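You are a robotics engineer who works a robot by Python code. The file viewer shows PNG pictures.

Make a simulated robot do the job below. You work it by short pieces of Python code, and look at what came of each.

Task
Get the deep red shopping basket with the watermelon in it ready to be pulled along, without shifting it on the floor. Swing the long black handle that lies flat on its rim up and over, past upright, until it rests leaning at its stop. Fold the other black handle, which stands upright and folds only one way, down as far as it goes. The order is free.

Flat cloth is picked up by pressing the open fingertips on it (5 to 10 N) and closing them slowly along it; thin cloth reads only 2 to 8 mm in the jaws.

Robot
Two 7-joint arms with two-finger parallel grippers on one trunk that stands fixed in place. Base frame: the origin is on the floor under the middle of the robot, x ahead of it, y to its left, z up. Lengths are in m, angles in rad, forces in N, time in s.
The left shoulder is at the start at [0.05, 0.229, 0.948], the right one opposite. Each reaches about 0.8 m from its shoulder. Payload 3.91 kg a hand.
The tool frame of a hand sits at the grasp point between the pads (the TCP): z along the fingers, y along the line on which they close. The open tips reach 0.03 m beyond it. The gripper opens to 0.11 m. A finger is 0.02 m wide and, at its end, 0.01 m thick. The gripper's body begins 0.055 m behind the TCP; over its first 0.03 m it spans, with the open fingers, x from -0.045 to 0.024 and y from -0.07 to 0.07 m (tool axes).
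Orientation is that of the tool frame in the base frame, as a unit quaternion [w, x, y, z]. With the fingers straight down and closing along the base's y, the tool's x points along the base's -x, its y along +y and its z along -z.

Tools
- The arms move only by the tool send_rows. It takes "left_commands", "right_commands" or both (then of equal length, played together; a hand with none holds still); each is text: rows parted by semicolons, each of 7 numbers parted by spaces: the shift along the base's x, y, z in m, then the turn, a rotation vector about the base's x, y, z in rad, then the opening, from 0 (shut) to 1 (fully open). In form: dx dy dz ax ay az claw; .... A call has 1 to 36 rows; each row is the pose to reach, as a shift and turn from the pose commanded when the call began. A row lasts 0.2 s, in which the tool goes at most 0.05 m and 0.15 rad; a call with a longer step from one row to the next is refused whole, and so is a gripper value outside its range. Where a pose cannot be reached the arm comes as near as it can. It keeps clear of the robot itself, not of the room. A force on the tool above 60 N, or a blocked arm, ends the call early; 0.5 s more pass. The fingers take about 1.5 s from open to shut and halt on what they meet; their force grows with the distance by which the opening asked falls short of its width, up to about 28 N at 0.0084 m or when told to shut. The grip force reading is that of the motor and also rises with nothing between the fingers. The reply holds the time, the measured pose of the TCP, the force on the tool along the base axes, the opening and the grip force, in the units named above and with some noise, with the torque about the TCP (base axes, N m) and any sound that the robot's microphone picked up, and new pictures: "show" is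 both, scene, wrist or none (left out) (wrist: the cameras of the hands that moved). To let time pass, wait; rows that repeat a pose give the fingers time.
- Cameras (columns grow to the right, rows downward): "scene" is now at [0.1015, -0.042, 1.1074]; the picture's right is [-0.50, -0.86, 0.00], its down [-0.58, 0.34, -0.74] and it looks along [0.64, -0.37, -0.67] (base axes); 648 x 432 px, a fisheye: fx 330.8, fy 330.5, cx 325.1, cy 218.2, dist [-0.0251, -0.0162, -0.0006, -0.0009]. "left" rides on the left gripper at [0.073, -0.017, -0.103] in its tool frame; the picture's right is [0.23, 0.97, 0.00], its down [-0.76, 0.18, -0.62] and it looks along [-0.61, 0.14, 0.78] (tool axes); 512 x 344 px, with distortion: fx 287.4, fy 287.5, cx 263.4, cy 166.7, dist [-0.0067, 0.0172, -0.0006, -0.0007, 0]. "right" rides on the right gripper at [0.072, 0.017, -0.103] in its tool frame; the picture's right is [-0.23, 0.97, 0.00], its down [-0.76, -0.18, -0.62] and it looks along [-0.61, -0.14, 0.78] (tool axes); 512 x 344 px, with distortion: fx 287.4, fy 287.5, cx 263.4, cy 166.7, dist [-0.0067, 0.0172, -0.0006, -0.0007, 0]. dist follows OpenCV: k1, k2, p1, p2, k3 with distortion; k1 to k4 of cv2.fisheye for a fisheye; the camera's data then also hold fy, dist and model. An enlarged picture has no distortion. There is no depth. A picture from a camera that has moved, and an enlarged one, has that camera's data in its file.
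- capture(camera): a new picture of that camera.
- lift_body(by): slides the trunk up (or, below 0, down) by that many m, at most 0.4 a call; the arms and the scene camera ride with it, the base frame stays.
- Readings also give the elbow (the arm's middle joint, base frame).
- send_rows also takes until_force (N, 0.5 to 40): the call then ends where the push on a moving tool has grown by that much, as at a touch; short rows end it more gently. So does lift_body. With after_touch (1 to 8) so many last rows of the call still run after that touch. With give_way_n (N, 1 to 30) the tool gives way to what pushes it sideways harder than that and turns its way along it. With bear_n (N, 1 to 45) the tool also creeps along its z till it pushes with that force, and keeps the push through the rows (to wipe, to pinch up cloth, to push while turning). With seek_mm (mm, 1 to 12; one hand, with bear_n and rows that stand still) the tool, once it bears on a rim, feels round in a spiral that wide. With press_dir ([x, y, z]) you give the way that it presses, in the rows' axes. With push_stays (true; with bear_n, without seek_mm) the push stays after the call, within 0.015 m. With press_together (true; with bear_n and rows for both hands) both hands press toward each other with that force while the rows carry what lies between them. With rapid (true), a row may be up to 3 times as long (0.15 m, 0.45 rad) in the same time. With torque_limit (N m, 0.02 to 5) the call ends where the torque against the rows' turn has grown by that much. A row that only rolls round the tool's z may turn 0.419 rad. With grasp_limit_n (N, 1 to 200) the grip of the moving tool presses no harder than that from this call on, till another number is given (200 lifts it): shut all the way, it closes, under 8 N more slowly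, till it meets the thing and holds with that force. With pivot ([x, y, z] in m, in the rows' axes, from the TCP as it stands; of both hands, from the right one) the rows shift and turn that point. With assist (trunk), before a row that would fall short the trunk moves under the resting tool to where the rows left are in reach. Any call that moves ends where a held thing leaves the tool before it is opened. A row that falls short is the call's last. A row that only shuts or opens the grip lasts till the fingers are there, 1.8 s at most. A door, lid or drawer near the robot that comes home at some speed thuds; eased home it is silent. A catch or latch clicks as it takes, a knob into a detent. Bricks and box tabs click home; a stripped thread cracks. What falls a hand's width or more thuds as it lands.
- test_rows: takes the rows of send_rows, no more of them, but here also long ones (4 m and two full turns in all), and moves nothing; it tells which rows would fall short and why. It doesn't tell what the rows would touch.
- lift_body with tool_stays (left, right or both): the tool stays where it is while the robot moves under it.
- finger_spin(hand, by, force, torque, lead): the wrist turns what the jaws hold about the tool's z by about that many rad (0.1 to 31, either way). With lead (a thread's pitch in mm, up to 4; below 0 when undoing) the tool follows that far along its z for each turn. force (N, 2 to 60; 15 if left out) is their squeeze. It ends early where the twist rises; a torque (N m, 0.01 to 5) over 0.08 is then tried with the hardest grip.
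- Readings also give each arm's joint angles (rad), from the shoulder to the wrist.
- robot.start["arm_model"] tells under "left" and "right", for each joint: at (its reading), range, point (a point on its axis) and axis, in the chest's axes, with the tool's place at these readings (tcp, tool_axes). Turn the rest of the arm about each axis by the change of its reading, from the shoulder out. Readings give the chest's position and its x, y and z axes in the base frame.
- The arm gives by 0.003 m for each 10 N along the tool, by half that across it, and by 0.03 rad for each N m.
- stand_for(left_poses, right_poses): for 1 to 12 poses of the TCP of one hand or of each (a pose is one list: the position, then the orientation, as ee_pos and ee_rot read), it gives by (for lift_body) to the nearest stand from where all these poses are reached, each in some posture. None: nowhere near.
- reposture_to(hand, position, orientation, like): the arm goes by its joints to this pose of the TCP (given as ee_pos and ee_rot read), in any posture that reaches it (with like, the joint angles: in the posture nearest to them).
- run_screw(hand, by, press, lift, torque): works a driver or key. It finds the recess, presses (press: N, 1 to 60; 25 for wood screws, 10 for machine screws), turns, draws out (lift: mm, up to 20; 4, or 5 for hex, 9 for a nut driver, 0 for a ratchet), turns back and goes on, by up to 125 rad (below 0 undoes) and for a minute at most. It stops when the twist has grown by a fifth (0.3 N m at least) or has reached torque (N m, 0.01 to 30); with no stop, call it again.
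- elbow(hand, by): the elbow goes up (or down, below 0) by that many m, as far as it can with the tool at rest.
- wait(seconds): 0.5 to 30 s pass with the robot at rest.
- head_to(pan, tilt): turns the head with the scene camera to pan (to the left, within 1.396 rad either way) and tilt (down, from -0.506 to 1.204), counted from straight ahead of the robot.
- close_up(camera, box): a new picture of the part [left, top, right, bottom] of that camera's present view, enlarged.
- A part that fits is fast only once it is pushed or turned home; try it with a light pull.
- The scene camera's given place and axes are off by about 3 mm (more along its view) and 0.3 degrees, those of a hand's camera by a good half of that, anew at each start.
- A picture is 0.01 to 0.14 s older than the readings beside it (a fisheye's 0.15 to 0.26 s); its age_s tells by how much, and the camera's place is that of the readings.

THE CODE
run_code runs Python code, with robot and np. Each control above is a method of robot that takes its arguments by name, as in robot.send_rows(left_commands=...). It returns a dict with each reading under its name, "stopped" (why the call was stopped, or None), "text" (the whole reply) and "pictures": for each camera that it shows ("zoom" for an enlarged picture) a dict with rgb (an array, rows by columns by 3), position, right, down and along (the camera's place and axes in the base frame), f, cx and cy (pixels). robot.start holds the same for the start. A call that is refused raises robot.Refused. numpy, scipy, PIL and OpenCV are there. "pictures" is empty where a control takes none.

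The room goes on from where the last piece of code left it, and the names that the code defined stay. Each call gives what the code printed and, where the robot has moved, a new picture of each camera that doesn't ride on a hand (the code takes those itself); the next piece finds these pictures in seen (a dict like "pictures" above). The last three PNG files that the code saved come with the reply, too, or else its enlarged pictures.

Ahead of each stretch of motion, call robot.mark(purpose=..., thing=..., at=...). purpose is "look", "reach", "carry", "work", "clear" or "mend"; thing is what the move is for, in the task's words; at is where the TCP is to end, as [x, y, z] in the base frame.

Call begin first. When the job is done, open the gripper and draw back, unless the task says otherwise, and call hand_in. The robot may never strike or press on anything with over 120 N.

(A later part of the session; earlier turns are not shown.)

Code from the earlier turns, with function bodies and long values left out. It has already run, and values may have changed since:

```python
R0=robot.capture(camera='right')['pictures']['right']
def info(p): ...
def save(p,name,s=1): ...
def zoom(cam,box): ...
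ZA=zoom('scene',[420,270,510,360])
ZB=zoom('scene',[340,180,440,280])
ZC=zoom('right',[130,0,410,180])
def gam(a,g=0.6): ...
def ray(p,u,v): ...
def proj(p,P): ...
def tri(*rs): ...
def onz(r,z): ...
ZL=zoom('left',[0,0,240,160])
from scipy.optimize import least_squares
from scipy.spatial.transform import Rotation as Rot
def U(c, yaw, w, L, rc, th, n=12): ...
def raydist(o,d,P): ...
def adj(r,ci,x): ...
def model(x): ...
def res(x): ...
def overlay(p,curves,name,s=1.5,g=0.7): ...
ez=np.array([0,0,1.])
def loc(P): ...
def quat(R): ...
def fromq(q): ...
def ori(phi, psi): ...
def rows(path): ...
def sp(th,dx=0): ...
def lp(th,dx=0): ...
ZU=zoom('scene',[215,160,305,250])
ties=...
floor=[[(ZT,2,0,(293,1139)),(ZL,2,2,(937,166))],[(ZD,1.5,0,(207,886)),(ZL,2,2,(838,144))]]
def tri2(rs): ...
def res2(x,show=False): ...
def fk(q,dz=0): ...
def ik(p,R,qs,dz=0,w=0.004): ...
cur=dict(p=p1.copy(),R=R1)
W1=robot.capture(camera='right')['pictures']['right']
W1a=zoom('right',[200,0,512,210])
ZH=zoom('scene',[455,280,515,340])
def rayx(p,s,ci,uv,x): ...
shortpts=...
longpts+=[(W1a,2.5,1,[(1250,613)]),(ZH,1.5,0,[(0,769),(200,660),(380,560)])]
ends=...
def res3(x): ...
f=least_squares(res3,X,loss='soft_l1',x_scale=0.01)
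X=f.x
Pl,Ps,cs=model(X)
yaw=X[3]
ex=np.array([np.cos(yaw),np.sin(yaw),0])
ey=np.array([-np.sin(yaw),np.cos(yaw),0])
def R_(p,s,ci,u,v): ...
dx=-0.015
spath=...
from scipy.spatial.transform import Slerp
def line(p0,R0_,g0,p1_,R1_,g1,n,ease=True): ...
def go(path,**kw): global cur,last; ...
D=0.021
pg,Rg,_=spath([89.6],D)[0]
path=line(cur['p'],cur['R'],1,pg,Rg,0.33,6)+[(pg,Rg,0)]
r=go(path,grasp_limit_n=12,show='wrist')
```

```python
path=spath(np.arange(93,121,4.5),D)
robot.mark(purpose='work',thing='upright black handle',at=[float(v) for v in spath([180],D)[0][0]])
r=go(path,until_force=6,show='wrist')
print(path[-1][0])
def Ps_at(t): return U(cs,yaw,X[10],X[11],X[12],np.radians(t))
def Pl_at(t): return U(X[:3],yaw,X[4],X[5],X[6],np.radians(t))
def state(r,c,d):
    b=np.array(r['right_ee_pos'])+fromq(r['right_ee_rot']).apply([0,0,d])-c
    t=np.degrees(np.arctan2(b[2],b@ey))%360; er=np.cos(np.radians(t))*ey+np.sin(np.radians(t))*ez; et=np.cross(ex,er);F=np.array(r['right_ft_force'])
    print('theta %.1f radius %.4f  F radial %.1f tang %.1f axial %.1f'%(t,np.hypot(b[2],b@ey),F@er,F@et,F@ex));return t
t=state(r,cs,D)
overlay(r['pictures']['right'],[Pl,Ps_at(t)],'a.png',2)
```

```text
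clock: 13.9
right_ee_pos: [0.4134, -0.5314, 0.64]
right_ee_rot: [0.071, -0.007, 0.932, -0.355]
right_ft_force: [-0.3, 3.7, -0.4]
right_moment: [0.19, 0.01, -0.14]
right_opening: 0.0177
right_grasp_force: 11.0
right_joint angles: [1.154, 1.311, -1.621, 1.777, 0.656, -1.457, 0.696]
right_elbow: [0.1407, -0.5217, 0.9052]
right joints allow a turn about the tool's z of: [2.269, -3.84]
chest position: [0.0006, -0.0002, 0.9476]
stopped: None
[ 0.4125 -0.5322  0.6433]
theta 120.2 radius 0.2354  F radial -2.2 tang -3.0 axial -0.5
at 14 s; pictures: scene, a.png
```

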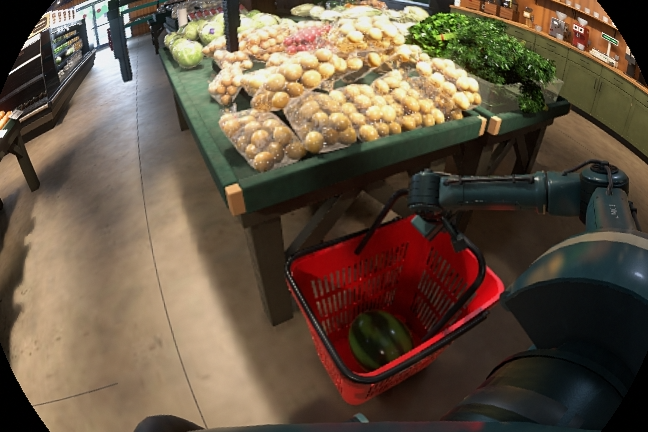

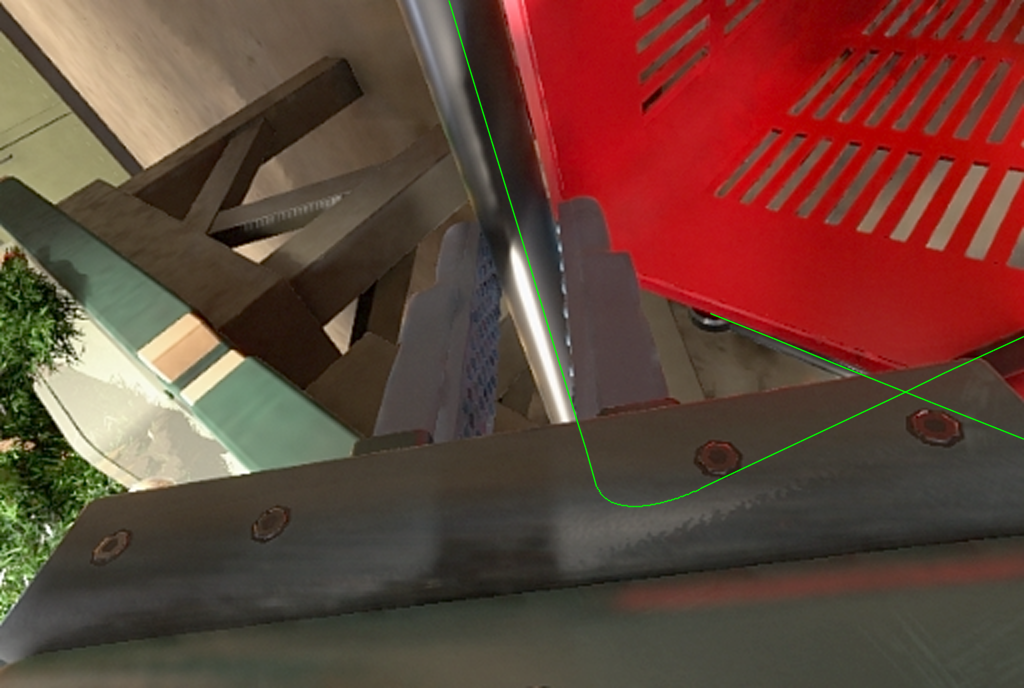

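```python
X[11]=0.2378
path=spath([123,128,134,140,146,152,157,161,164],D)
r=go(path,show='wrist')
print(path[-1][0])
t=state(r,cs,D)
overlay(r['pictures']['right'],[Pl,Ps_at(t)],'a.png',2)
z=zoom('scene',[400,200,520,320]);save(gam(z['rgb']),'b.png',1.5)
```

```text
clock: 16.2
right_ee_pos: [0.4104, -0.6386, 0.5082]
right_ee_rot: [0.07, -0.014, 0.893, -0.445]
right_ft_force: [1.0, 4.2, 16.0]
right_moment: [0.01, 0.18, 0.05]
right_opening: 0.018
right_grasp_force: 11.6
right_joint angles: [0.908, 1.058, -1.754, 1.133, 0.44, -1.077, 0.833]
right_elbow: [0.1819, -0.4897, 0.8434]
right joints allow a turn about the tool's z of: [2.443, -4.014]
chest position: [-0.0007, 0.0008, 0.9472]
stopped: None
[ 0.4068 -0.6387  0.4993]
theta 161.9 radius 0.2403  F radial 0.9 tang -16.5 axial 0.8
at 16 s; pictures: scene, a.png, b.png
```

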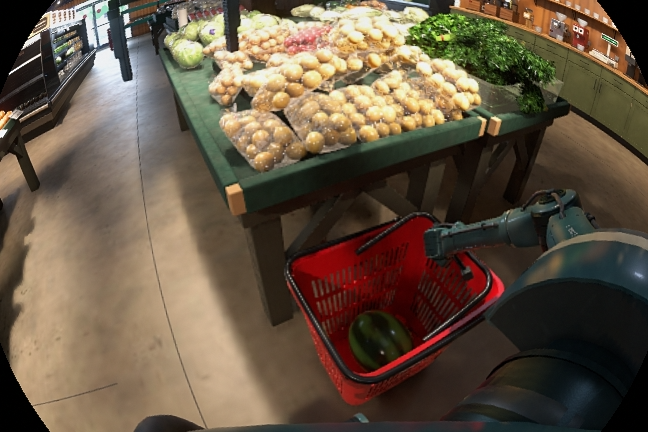

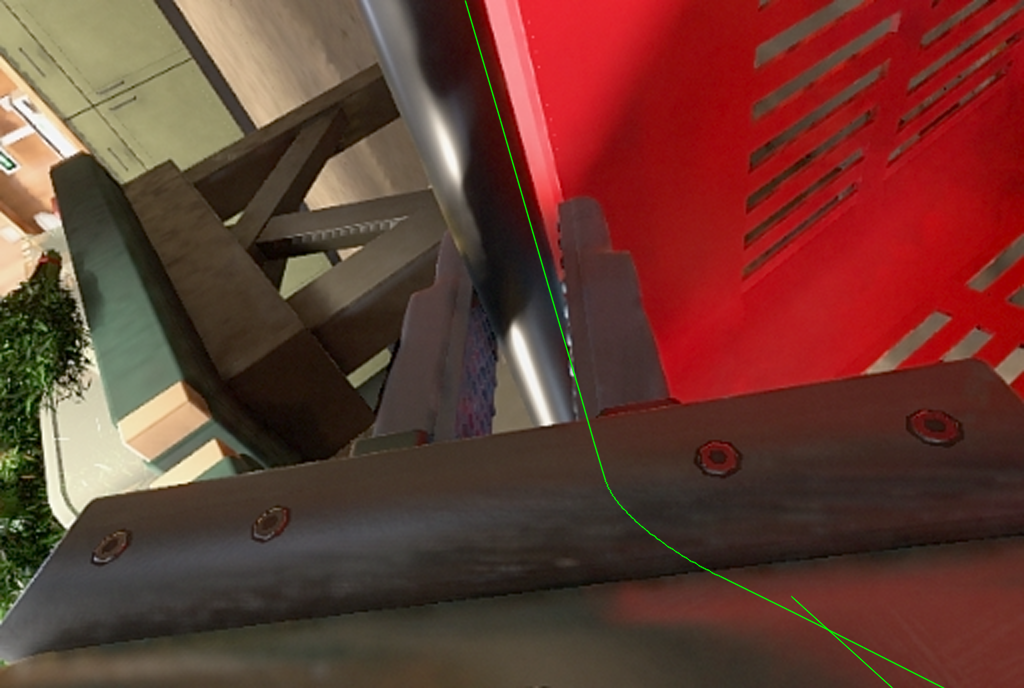

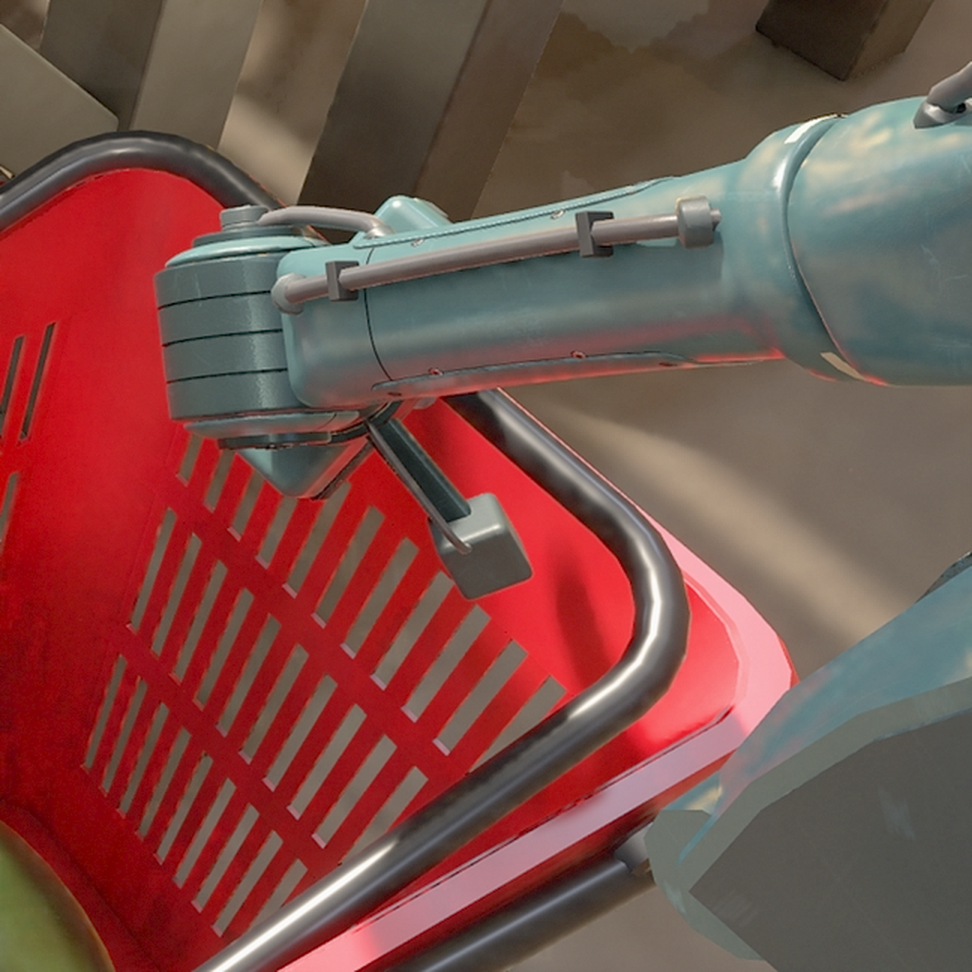

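```python
W2=r['pictures']['right']; Z2=z
for t in (154,156,157,158,159,160,162):
    P=Ps_at(t)
    print(t,np.array([raydist(*rayx(W2,2,1,uv,X),P) for uv in ((361,2),(484,2),(553,420))]),np.array([raydist(*rayx(Z2,1.5,0,uv,X),P) for uv in ((130,150),(560,475),(660,620),(400,848))]))
za=zoom('scene',[270,170,520,420]);overlay(za,[Pl,Ps_at(157)],'a.png')
zb=zoom('scene',[350,195,440,285]);save(gam(zb['rgb']),'b.png',1.5)
zc=zoom('scene',[415,265,505,355]);save(gam(zc['rgb']),'c.png',1.5)
```

```text
154 [0.0074 0.0226 0.0118] [0.0114 0.0097 0.0042 0.002 ]
156 [0.0017 0.018  0.0063] [0.0071 0.0069 0.0047 0.0028]
157 [-0.0013  0.0156  0.0035] [0.0048 0.0055 0.0047 0.0031]
158 [-0.0043  0.0131  0.0006] [0.0026 0.0039 0.0046 0.0035]
159 [-0.0074  0.0106 -0.0023] [0.0003 0.0023 0.0045 0.0039]
160 [-0.0105  0.008  -0.0053] [-0.002   0.0006  0.0041  0.0043]
162 [-0.0169  0.0027 -0.0114] [-0.0067 -0.0029  0.0032  0.0051]
at 16 s; pictures: a.png, b.png, c.png
```

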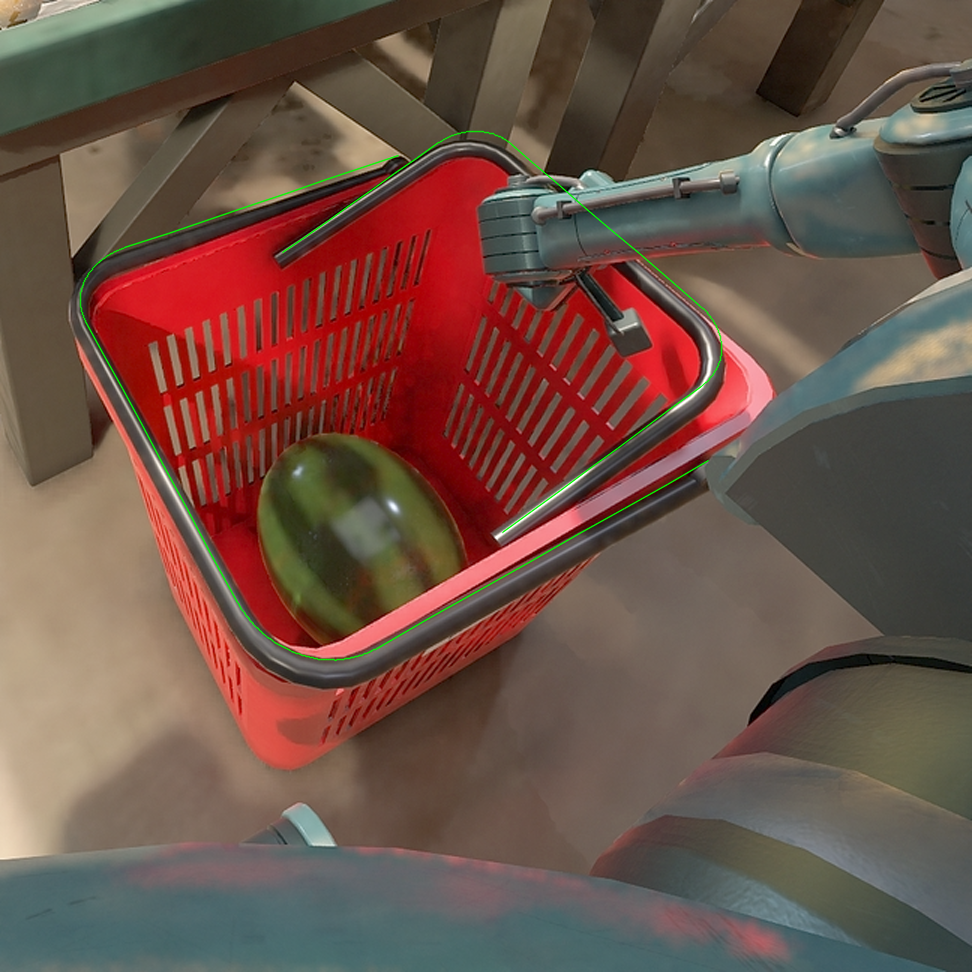

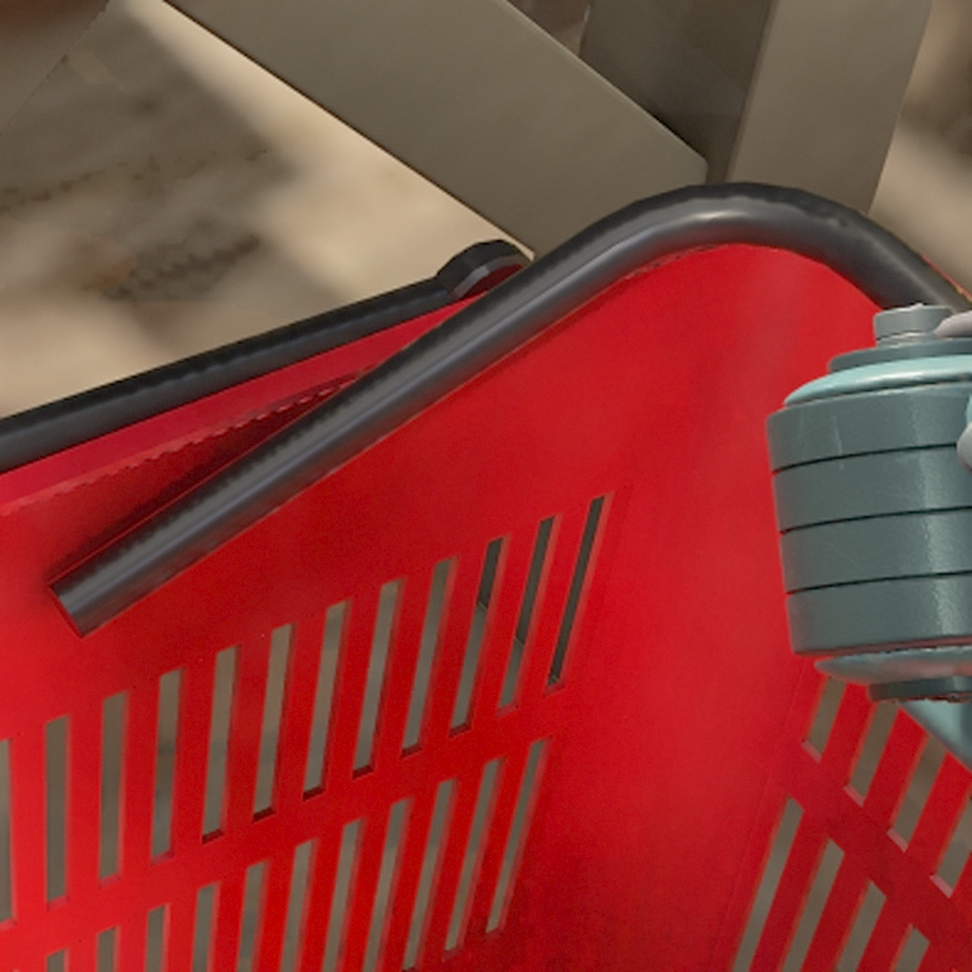

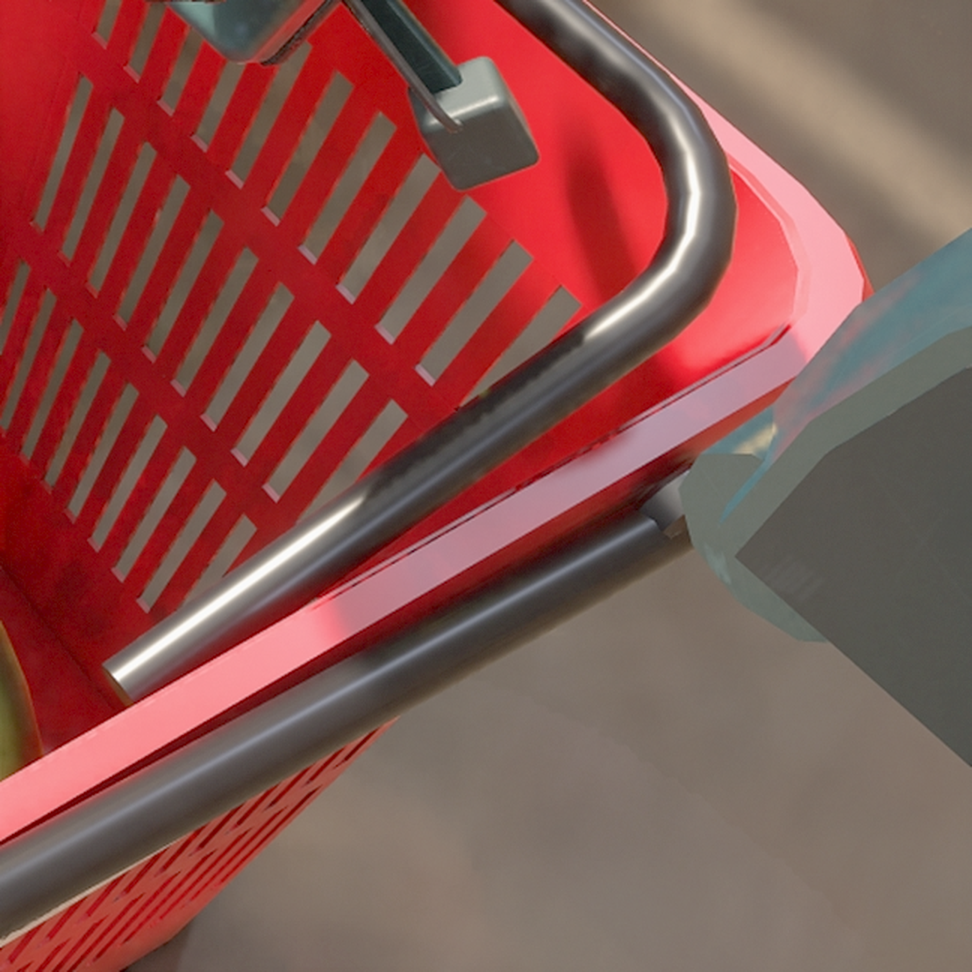

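```python
dxl=-0.03;psl=15;DL=0.018
def lpath(ths,d=None,g=0):
    d=DL if d is None else d;out=[]
    for t in ths:
        R=ori(10+20*np.clip((t-2.3)/120,0,1.2),psl);out.append((lp(t,dxl)-R.apply([0,0,1])*d,R,g))
    return out
pp,Rp,_=lpath([2.3],0.075)[0]
pm=cur['p']+0.6*(np.array(last['right_ee_pos'])-cur['p']);Rc=cur['R'];a=Rc.apply([0,0,1])
def bez(P,t):
    P=[np.array(p) for p in P]
    while len(P)>1: P=[a+(b-a)*t for a,b in zip(P[:-1],P[1:])]
    return P[0]
C=[pm,pm-a*0.13,pp+np.array([0,-0.08,0.05]),pp];sl=Slerp([0,1],Rot.concatenate([Rc,Rp]))
rel=[(pm,Rc,0.36),(pm,Rc,0.42)]
tr=[]
for i in range(1,16):
    t=i/15;s=min(1,t*t*(3-2*t)*.3+.7*t);tr.append((bez(C,s),sl(min(1,t*t*(3-2*t))),0.42))
print(np.array([p for p,_,_ in tr]),np.linalg.norm(np.diff([p for p,_,_ in tr],axis=0),axis=1).max())
print(robot.test_rows(right_commands=rows(tr+lpath(np.arange(2.3,145,10))))['text'])
```

```text
[[ 0.4066 -0.6219  0.5159]
 [ 0.4042 -0.6004  0.5275]
 [ 0.4022 -0.5739  0.5387]
 [ 0.4005 -0.5427  0.5489]
 [ 0.3992 -0.5076  0.5576]
 [ 0.3984 -0.4695  0.5645]
 [ 0.398  -0.4296  0.5693]
 [ 0.3979 -0.3893  0.5719]
 [ 0.398  -0.3502  0.5722]
 [ 0.3983 -0.3136  0.5704]
 [ 0.3987 -0.2806  0.5668]
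 [ 0.3991 -0.2522  0.5615]
 [ 0.3994 -0.2288  0.5552]
 [ 0.3996 -0.2105  0.5482]
 [ 0.3996 -0.1971  0.541 ]] 0.04030661517449162
right hand would fall short: row 30 (row 30: the arm is stretched; short by 0.01 m and 0.0 rad; the last pose is in reach with the trunk moved by -0.1 m; with assist the robot looks for a place from which the rows are in reach)
at 16 s; pictures: scene
```

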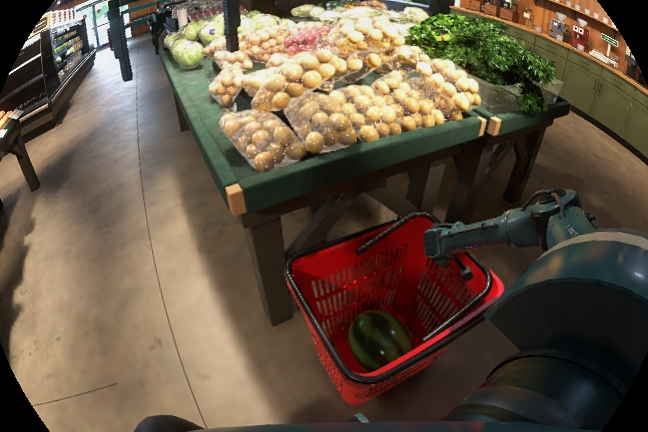

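```python
robot.mark(purpose='clear',thing='upright black handle, now folded',at=[float(v) for v in pm])
r=go(rel)
robot.mark(purpose='reach',thing='long black handle',at=[float(v) for v in lpath([2.3])[0][0]])
if r['right_opening']>0.035 and not r['stopped']:
    r=go(tr,show='wrist')
    W3=r['pictures']['right'];overlay(W3,[Pl],'a.png',2)
    z3=zoom('scene',[400,200,520,320]);save(gam(z3['rgb']),'b.png',1.5)
```

```text
clock: 16.9
right_ee_pos: [0.41, -0.6404, 0.5038]
right_ee_rot: [0.067, -0.015, 0.895, -0.441]
right_ft_force: [-0.6, 0.2, 0.1]
right_moment: [0.01, 0.02, -0.02]
right_opening: 0.0464
right_grasp_force: 0.1
right_joint angles: [0.904, 1.058, -1.754, 1.127, 0.449, -1.065, 0.827]
right_elbow: [0.1819, -0.4897, 0.8434]
right joints allow a turn about the tool's z of: [2.443, -4.014]
chest position: [-0.0004, -0.0001, 0.9465]
stopped: None
clock: 20.4
right_ee_pos: [0.4001, -0.1968, 0.5395]
right_ee_rot: [0.127, 0.016, 0.988, -0.091]
right_ft_force: [0.6, 0.2, -0.1]
right_moment: [0.05, 0.01, 0.01]
right_opening: 0.0464
right_grasp_force: 0.1
right_joint angles: [0.939, 0.761, -1.587, 1.913, 0.672, -1.417, 1.33]
right_elbow: [0.2421, -0.4279, 0.8067]
right joints allow a turn about the tool's z of: [2.618, -4.887]
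chest position: [-0.0005, -0.0008, 0.9475]
stopped: None
at 20 s; pictures: scene, a.png, b.png
```

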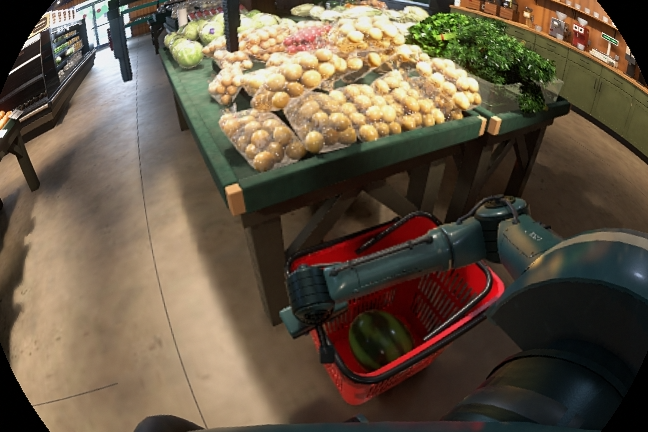

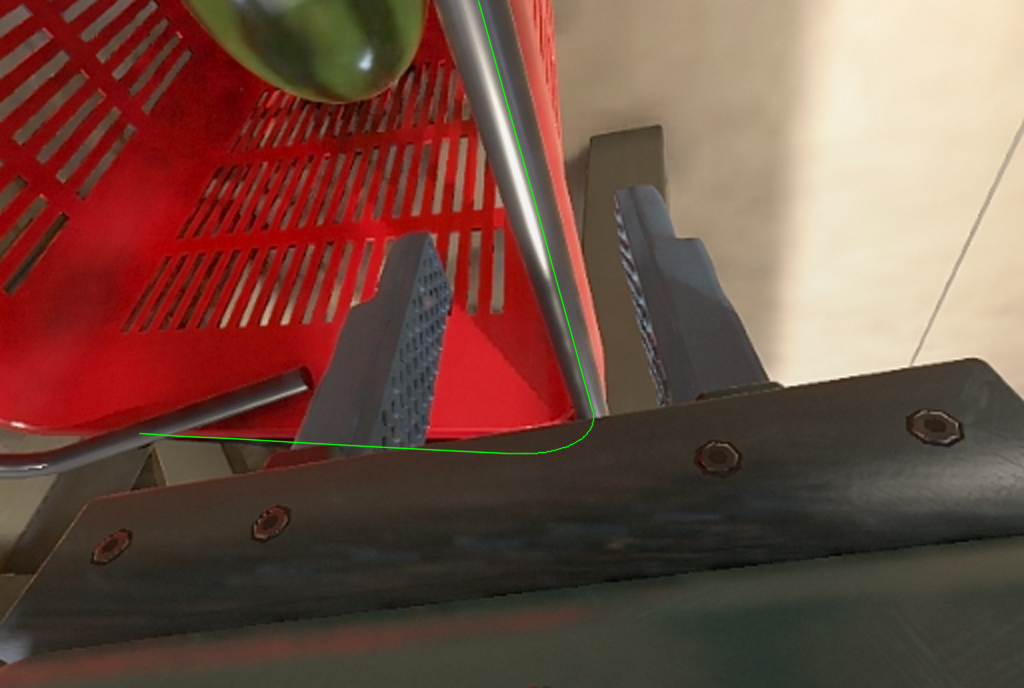

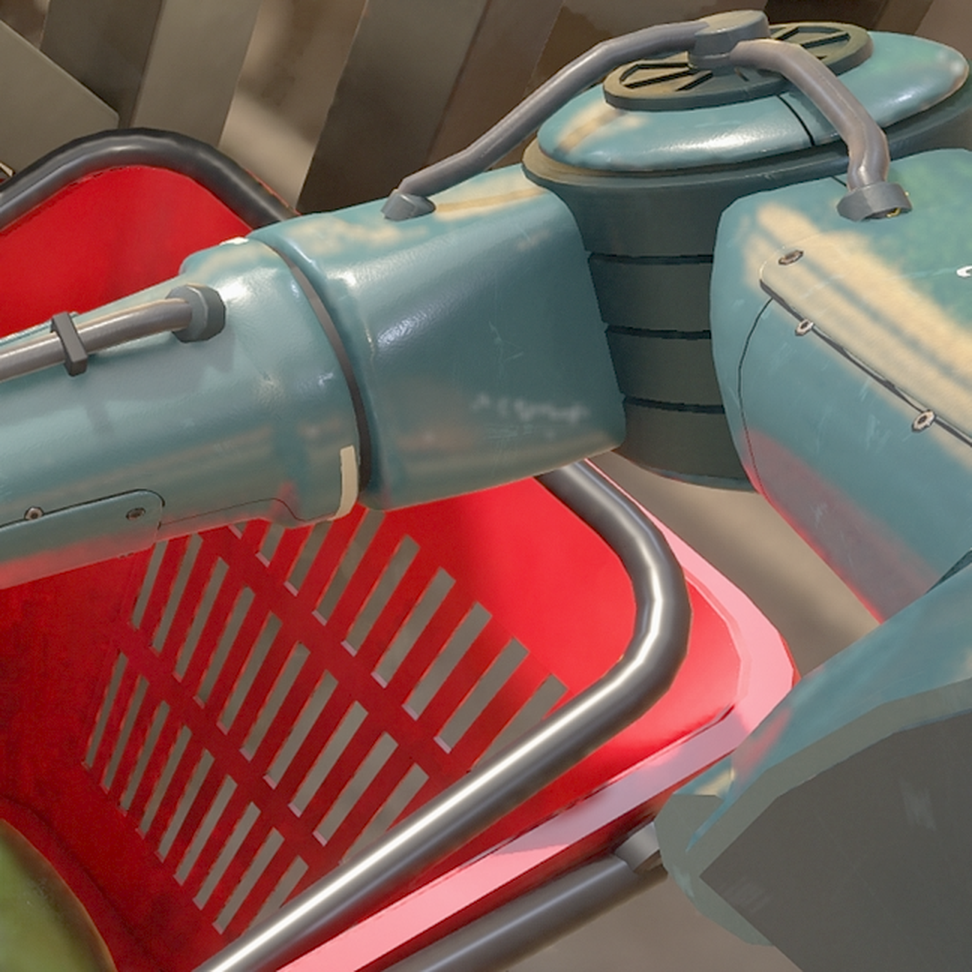

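```python
longpts+=[(W3,2,1,[(471.5,2),(529,200),(585,395)])]
ties[9].append((W3,2,1,(497,313)));ties[10].append((W3,2,1,(123,331)))
floor[0].append((W3,2,1,(662,125)));floor[1].append((W3,2,1,(590,137)))
ties[7].append((W1,2,1,(166,255)))if False else None
f=least_squares(res3,X,loss='soft_l1',x_scale=0.01);X2=f.x
print(X2[:14],X2[15:],np.abs(f.fun).mean())
P2=model(X2)[0];print(P2[[0,12,13,-2,-1]])
print('radius',[raydist(*rayx(W3,2,1,uv,X2),P2) for uv in ((434,2),(509,2))])
for t in ties[:4]+floor: print(tri(*[rayx(p,s,ci,uv,X2) for p,s,ci,uv in t]))
for H in (0.65,0.655,0.66):
    print(H,[onz(rayx(p,s,ci,uv,X2),H)[:2] for p,s,ci,uv in [(R0,2,1,(312,405)),(ZC,2,1,(980,605)),(W1,2,1,(300,311)),(W1,2,1,(555,419)),(ZU,1.5,0,(700,476)),(ZL,2,2,(0,187))]])
z=zoom('right',[170,0,370,134]);save(gam(z['rgb']),'a.png',2)
```

```text
[ 0.428  -0.5881  0.455  -0.051   0.196   0.3753  0.0647  0.04    0.1597  0.4216  0.1593  0.2381  0.0471  1.5606] [-0.0002 -0.003  -0.0014  0.0079  0.0012 -0.0066 -0.0002 -0.0007  0.0006  0.0018 -0.0002 -0.0035 -0.001   0.0001  0.0008 -0.0017 -0.0003  0.    ] 0.447599444309823
[[ 0.2323 -0.5781  0.455 ]
 [ 0.316  -0.2069  0.47  ]
 [ 0.5783 -0.2203  0.47  ]
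 [ 0.6396 -0.2882  0.4674]
 [ 0.6238 -0.5981  0.455 ]]
radius [np.float64(-0.009130179007247071), np.float64(0.008585917508800622)]
(array([ 0.6722, -0.1327,  0.7158]), [0.0001, 0.0001])
(array([ 0.6454, -0.1334,  0.7135]), [0.0009, 0.0009])
(array([ 0.6448, -0.1344,  0.6566]), [0.0005, 0.0005])
(array([ 0.6452, -0.162 ,  0.6559]), [0.0007, 0.0007])
(array([ 0.7374, -0.1881,  0.0026]), [0.0012, 0.0005, 0.0012])
(array([ 0.7409, -0.2761, -0.0042]), [0.0007, 0.0005, 0.0003])
0.65 [array([ 0.6439, -0.7664]), array([ 0.6438, -0.2454]), array([ 0.6585, -0.79  ]), array([ 0.6554, -0.4868]), array([ 0.6451, -0.2381]), array([ 0.6438, -0.4972])]
0.655 [array([ 0.6396, -0.7626]), array([ 0.6394, -0.2474]), array([ 0.645 , -0.7723]), array([ 0.6421, -0.4803]), array([ 0.6392, -0.236 ]), array([ 0.6414, -0.4933])]
0.66 [array([ 0.6352, -0.7588]), array([ 0.635 , -0.2494]), array([ 0.6315, -0.7545]), array([ 0.6287, -0.4738]), array([ 0.6333, -0.2339]), array([ 0.6391, -0.4894])]
at 20 s; pictures: a.png
```

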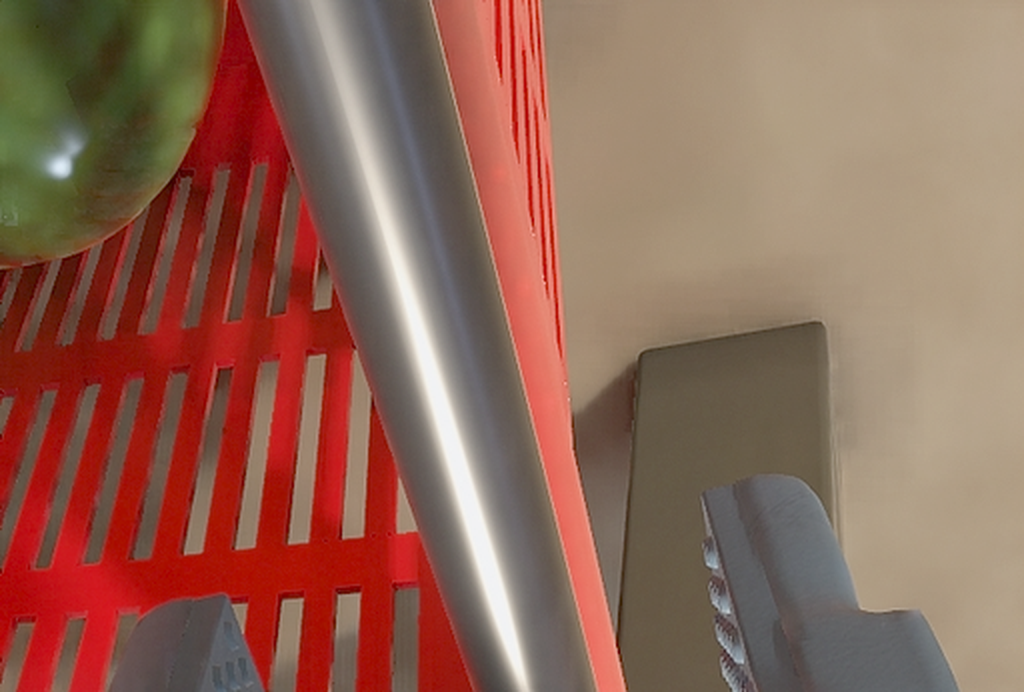

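```python
X=X2.copy();Pl,Ps,cs=model(X);yaw=X[3];ex=np.array([np.cos(yaw),np.sin(yaw),0]);ey=np.array([-np.sin(yaw),np.cos(yaw),0])
DL=0.019
pg,Rg,_=lpath([2.3])[0]
path=line(cur['p'],cur['R'],.42,pg,Rg,0.33,5)+[(pg,Rg,0)]
robot.mark(purpose='reach',thing='long black handle',at=[float(v) for v in pg])
r=go(path,grasp_limit_n=14,show='wrist');print(pg)
t=state(r,X[:3],DL)
overlay(r['pictures']['right'],[Pl],'a.png',2)
z=zoom('right',[190,50,340,150]);save(gam(z['rgb']),'b.png',2)
```

```text
clock: 23.1
right_ee_pos: [0.4121, -0.207, 0.4866]
right_ee_rot: [0.127, 0.013, 0.988, -0.089]
right_ft_force: [-0.3, -0.9, -1.1]
right_moment: [0.02, 0.02, 0.03]
right_opening: 0.0179
right_grasp_force: 13.5
right_joint angles: [0.871, 0.721, -1.602, 1.737, 0.62, -1.279, 1.279]
right_elbow: [0.2371, -0.4172, 0.7893]
right joints allow a turn about the tool's z of: [2.618, -4.712]
chest position: [-0.0005, -0.0008, 0.9475]
stopped: None
[ 0.4125 -0.2086  0.4881]
theta 2.1 radius 0.3769  F radial -1.0 tang -1.1 axial -0.3
at 23 s; pictures: scene, a.png, b.png
```

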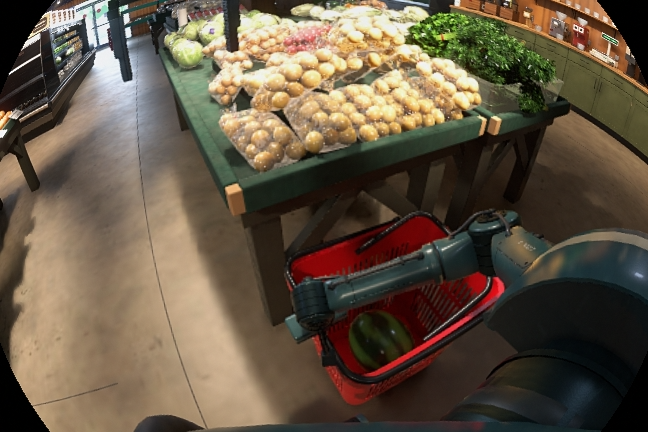

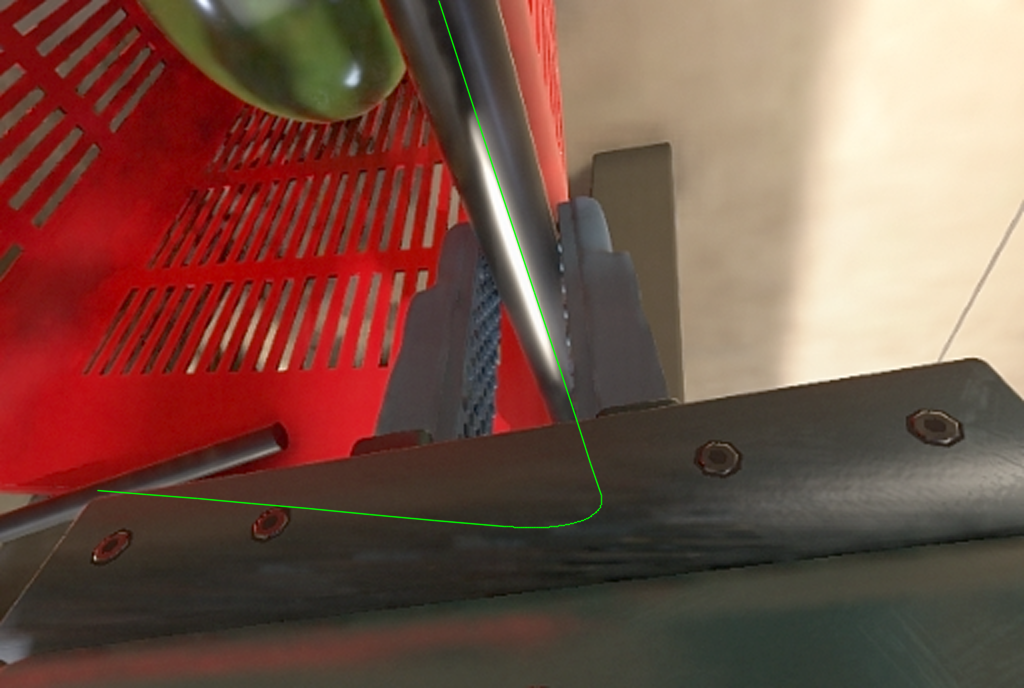

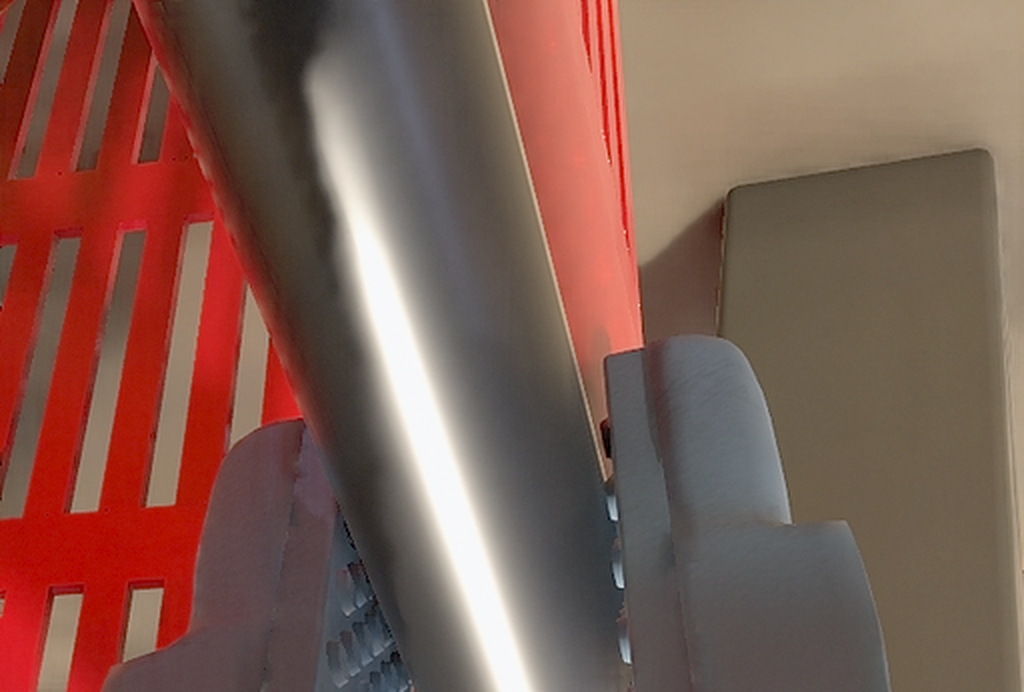

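```python
X[5]=0.376
path=lpath([3.3,5.3,8,11,14.5,18,21.5,25,28,30])
robot.mark(purpose='work',thing='long black handle',at=[float(v) for v in lpath([115])[0][0]])
r=go(path,show='wrist');print(path[-1][0])
t=state(r,X[:3],DL)
W4=r['pictures']['right']
overlay(W4,[Pl_at(t)],'a.png',2)
z=zoom('scene',[260,160,420,320]);save(gam(z['rgb']),'b.png',1.5)
```

```text
clock: 25.5
right_ee_pos: [0.4093, -0.2576, 0.6594]
right_ee_rot: [0.126, 0.009, 0.983, -0.13]
right_ft_force: [1.3, -5.4, -4.8]
right_moment: [0.01, -0.02, 0.05]
right_opening: 0.0179
right_grasp_force: 13.1
right_joint angles: [1.147, 0.97, -1.477, 2.121, 0.895, -1.618, 1.18]
right_elbow: [0.224, -0.4721, 0.8723]
right joints allow a turn about the tool's z of: [2.269, -4.363]
chest position: [-0.0003, -0.0011, 0.948]
stopped: None
[ 0.41   -0.2565  0.6607]
theta 29.9 radius 0.3743  F radial -7.0 tang -1.5 axial 1.6
at 26 s; pictures: scene, a.png, b.png
```

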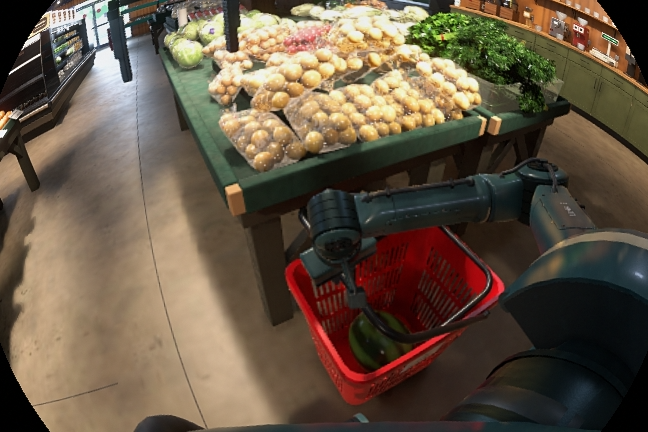

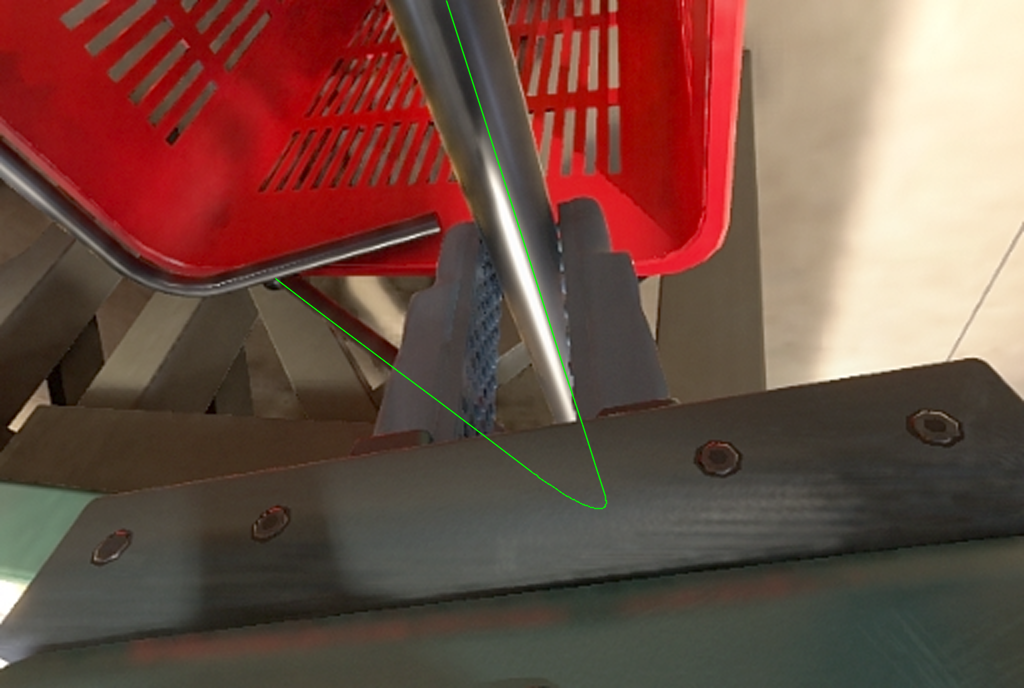

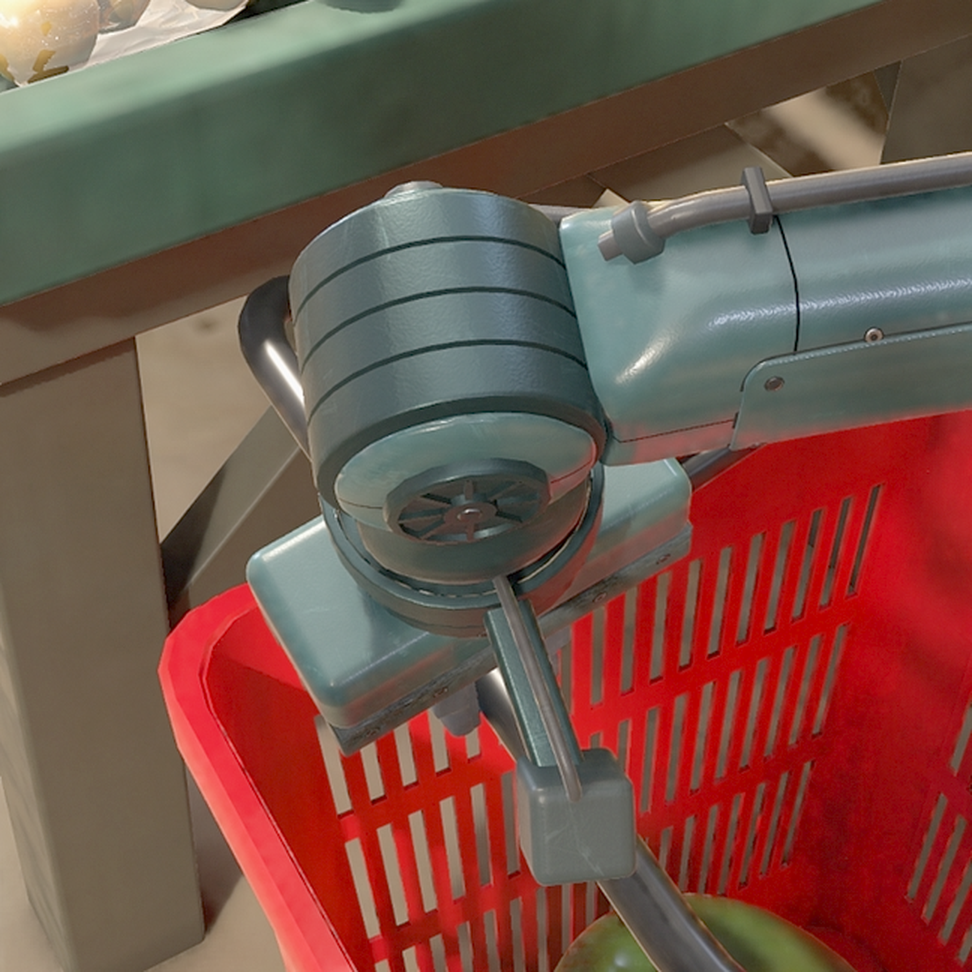

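```python
X[5]=0.3738;X[2]-=0.001
path=lpath([33,36.5,40,43.5,47])
r=go(path,until_force=10,show='wrist');print(path[-1][0])
t=state(r,X[:3],DL)
overlay(r['pictures']['right'],[Pl_at(t)],'a.png',2)
z=zoom('left',[0,0,240,160]);save(gam(z['rgb']),'b.png',2)
```

```text
clock: 30.3
right_ee_pos: [0.4063, -0.3255, 0.7458]
right_ee_rot: [0.128, 0.003, 0.98, -0.15]
right_ft_force: [3.2, 1.3, 2.1]
right_moment: [0.17, -0.08, 0.01]
right_opening: 0.0179
right_grasp_force: 13.6
right_joint angles: [1.279, 1.194, -1.342, 2.201, 1.077, -1.705, 0.969]
right_elbow: [0.1819, -0.5102, 0.9155]
right joints allow a turn about the tool's z of: [2.094, -4.014]
chest position: [-0.0002, -0.0001, 0.949]
stopped: None
[ 0.4064 -0.3262  0.7449]
theta 47.0 radius 0.3751  F radial 2.5 tang 0.4 axial 3.1
at 30 s; pictures: scene, a.png, b.png
```

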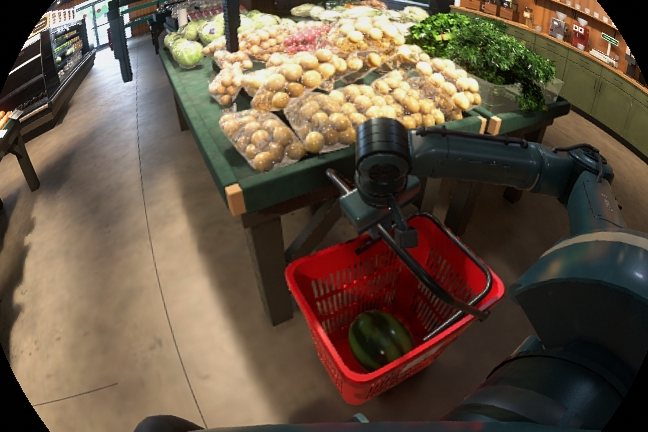

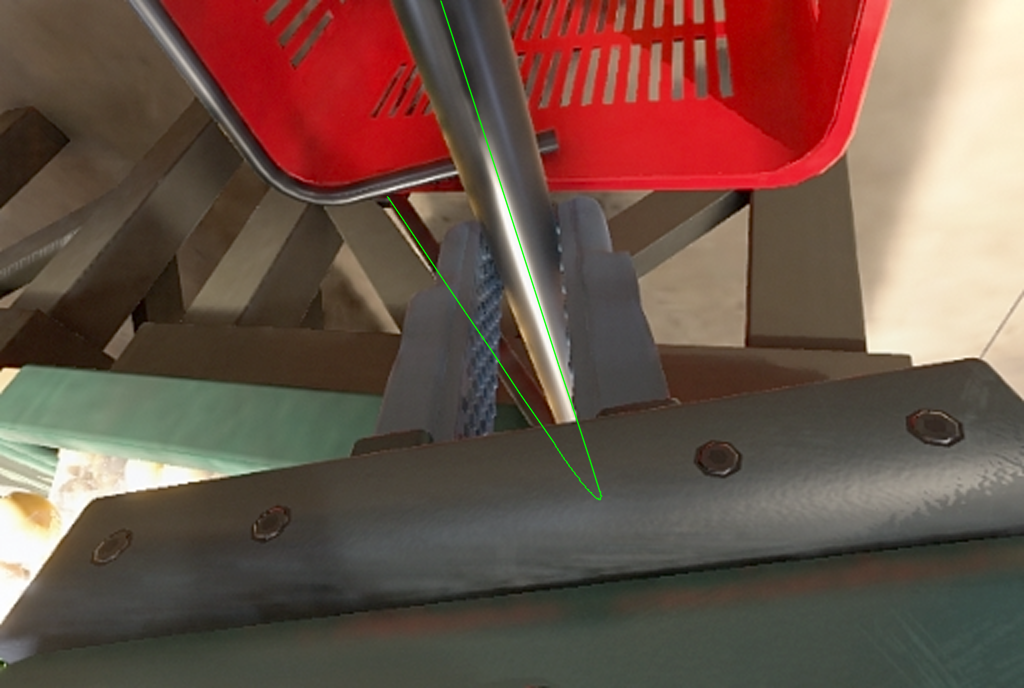

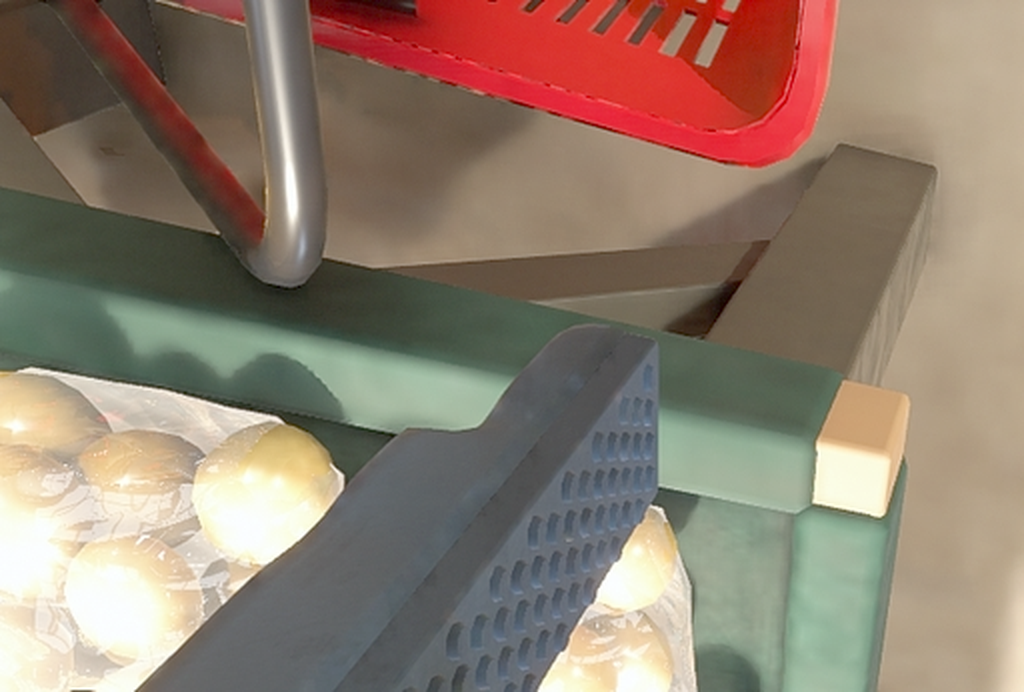

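```python
def lpath2(ths,dr=0,g=0):
    out=[]
    for t,(p,R,_) in zip(ths,lpath(ths)):
        er=np.cos(np.radians(t))*ey+np.sin(np.radians(t))*ez
        out.append((p+ex*0.0022*(1-np.cos(np.radians(t)))+er*dr,R,g))
    return out
path=lpath2([49.5,53,57.5,62.5,67.5,72.5,77.5,82,86,89,91])
r=go(path,show='wrist');print(path[-1][0])
t=state(r,X[:3],DL)
overlay(r['pictures']['right'],[Pl_at(t)],'a.png',2)
print(robot.test_rows(right_commands=rows(lpath2(np.arange(95,146,5))))['text'])
```

```text
clock: 32.9
right_ee_pos: [0.3943, -0.5843, 0.8444]
right_ee_rot: [0.12, -0.005, 0.97, -0.212]
right_ft_force: [-2.4, 2.1, -3.0]
right_moment: [0.14, 0.06, -0.05]
right_opening: 0.0179
right_grasp_force: 13.7
right_joint angles: [1.353, 1.614, -1.157, 1.785, 1.159, -1.58, 0.124]
right_elbow: [0.055, -0.5393, 0.9552]
right joints allow a turn about the tool's z of: [2.793, -3.142]
chest position: [-0.0003, -0.0003, 0.9489]
stopped: None
[ 0.3955 -0.5853  0.8444]
theta 90.8 radius 0.3737  F radial -3.0 tang -1.9 axial -2.5
right hand would fall short: row 11 (row 11: the arm is stretched; short by 0.03 m and 0.017 rad; no clear posture reaches the last pose from here; with assist the robot looks for a place from which the rows are in reach)
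at 33 s; pictures: scene, a.png
```

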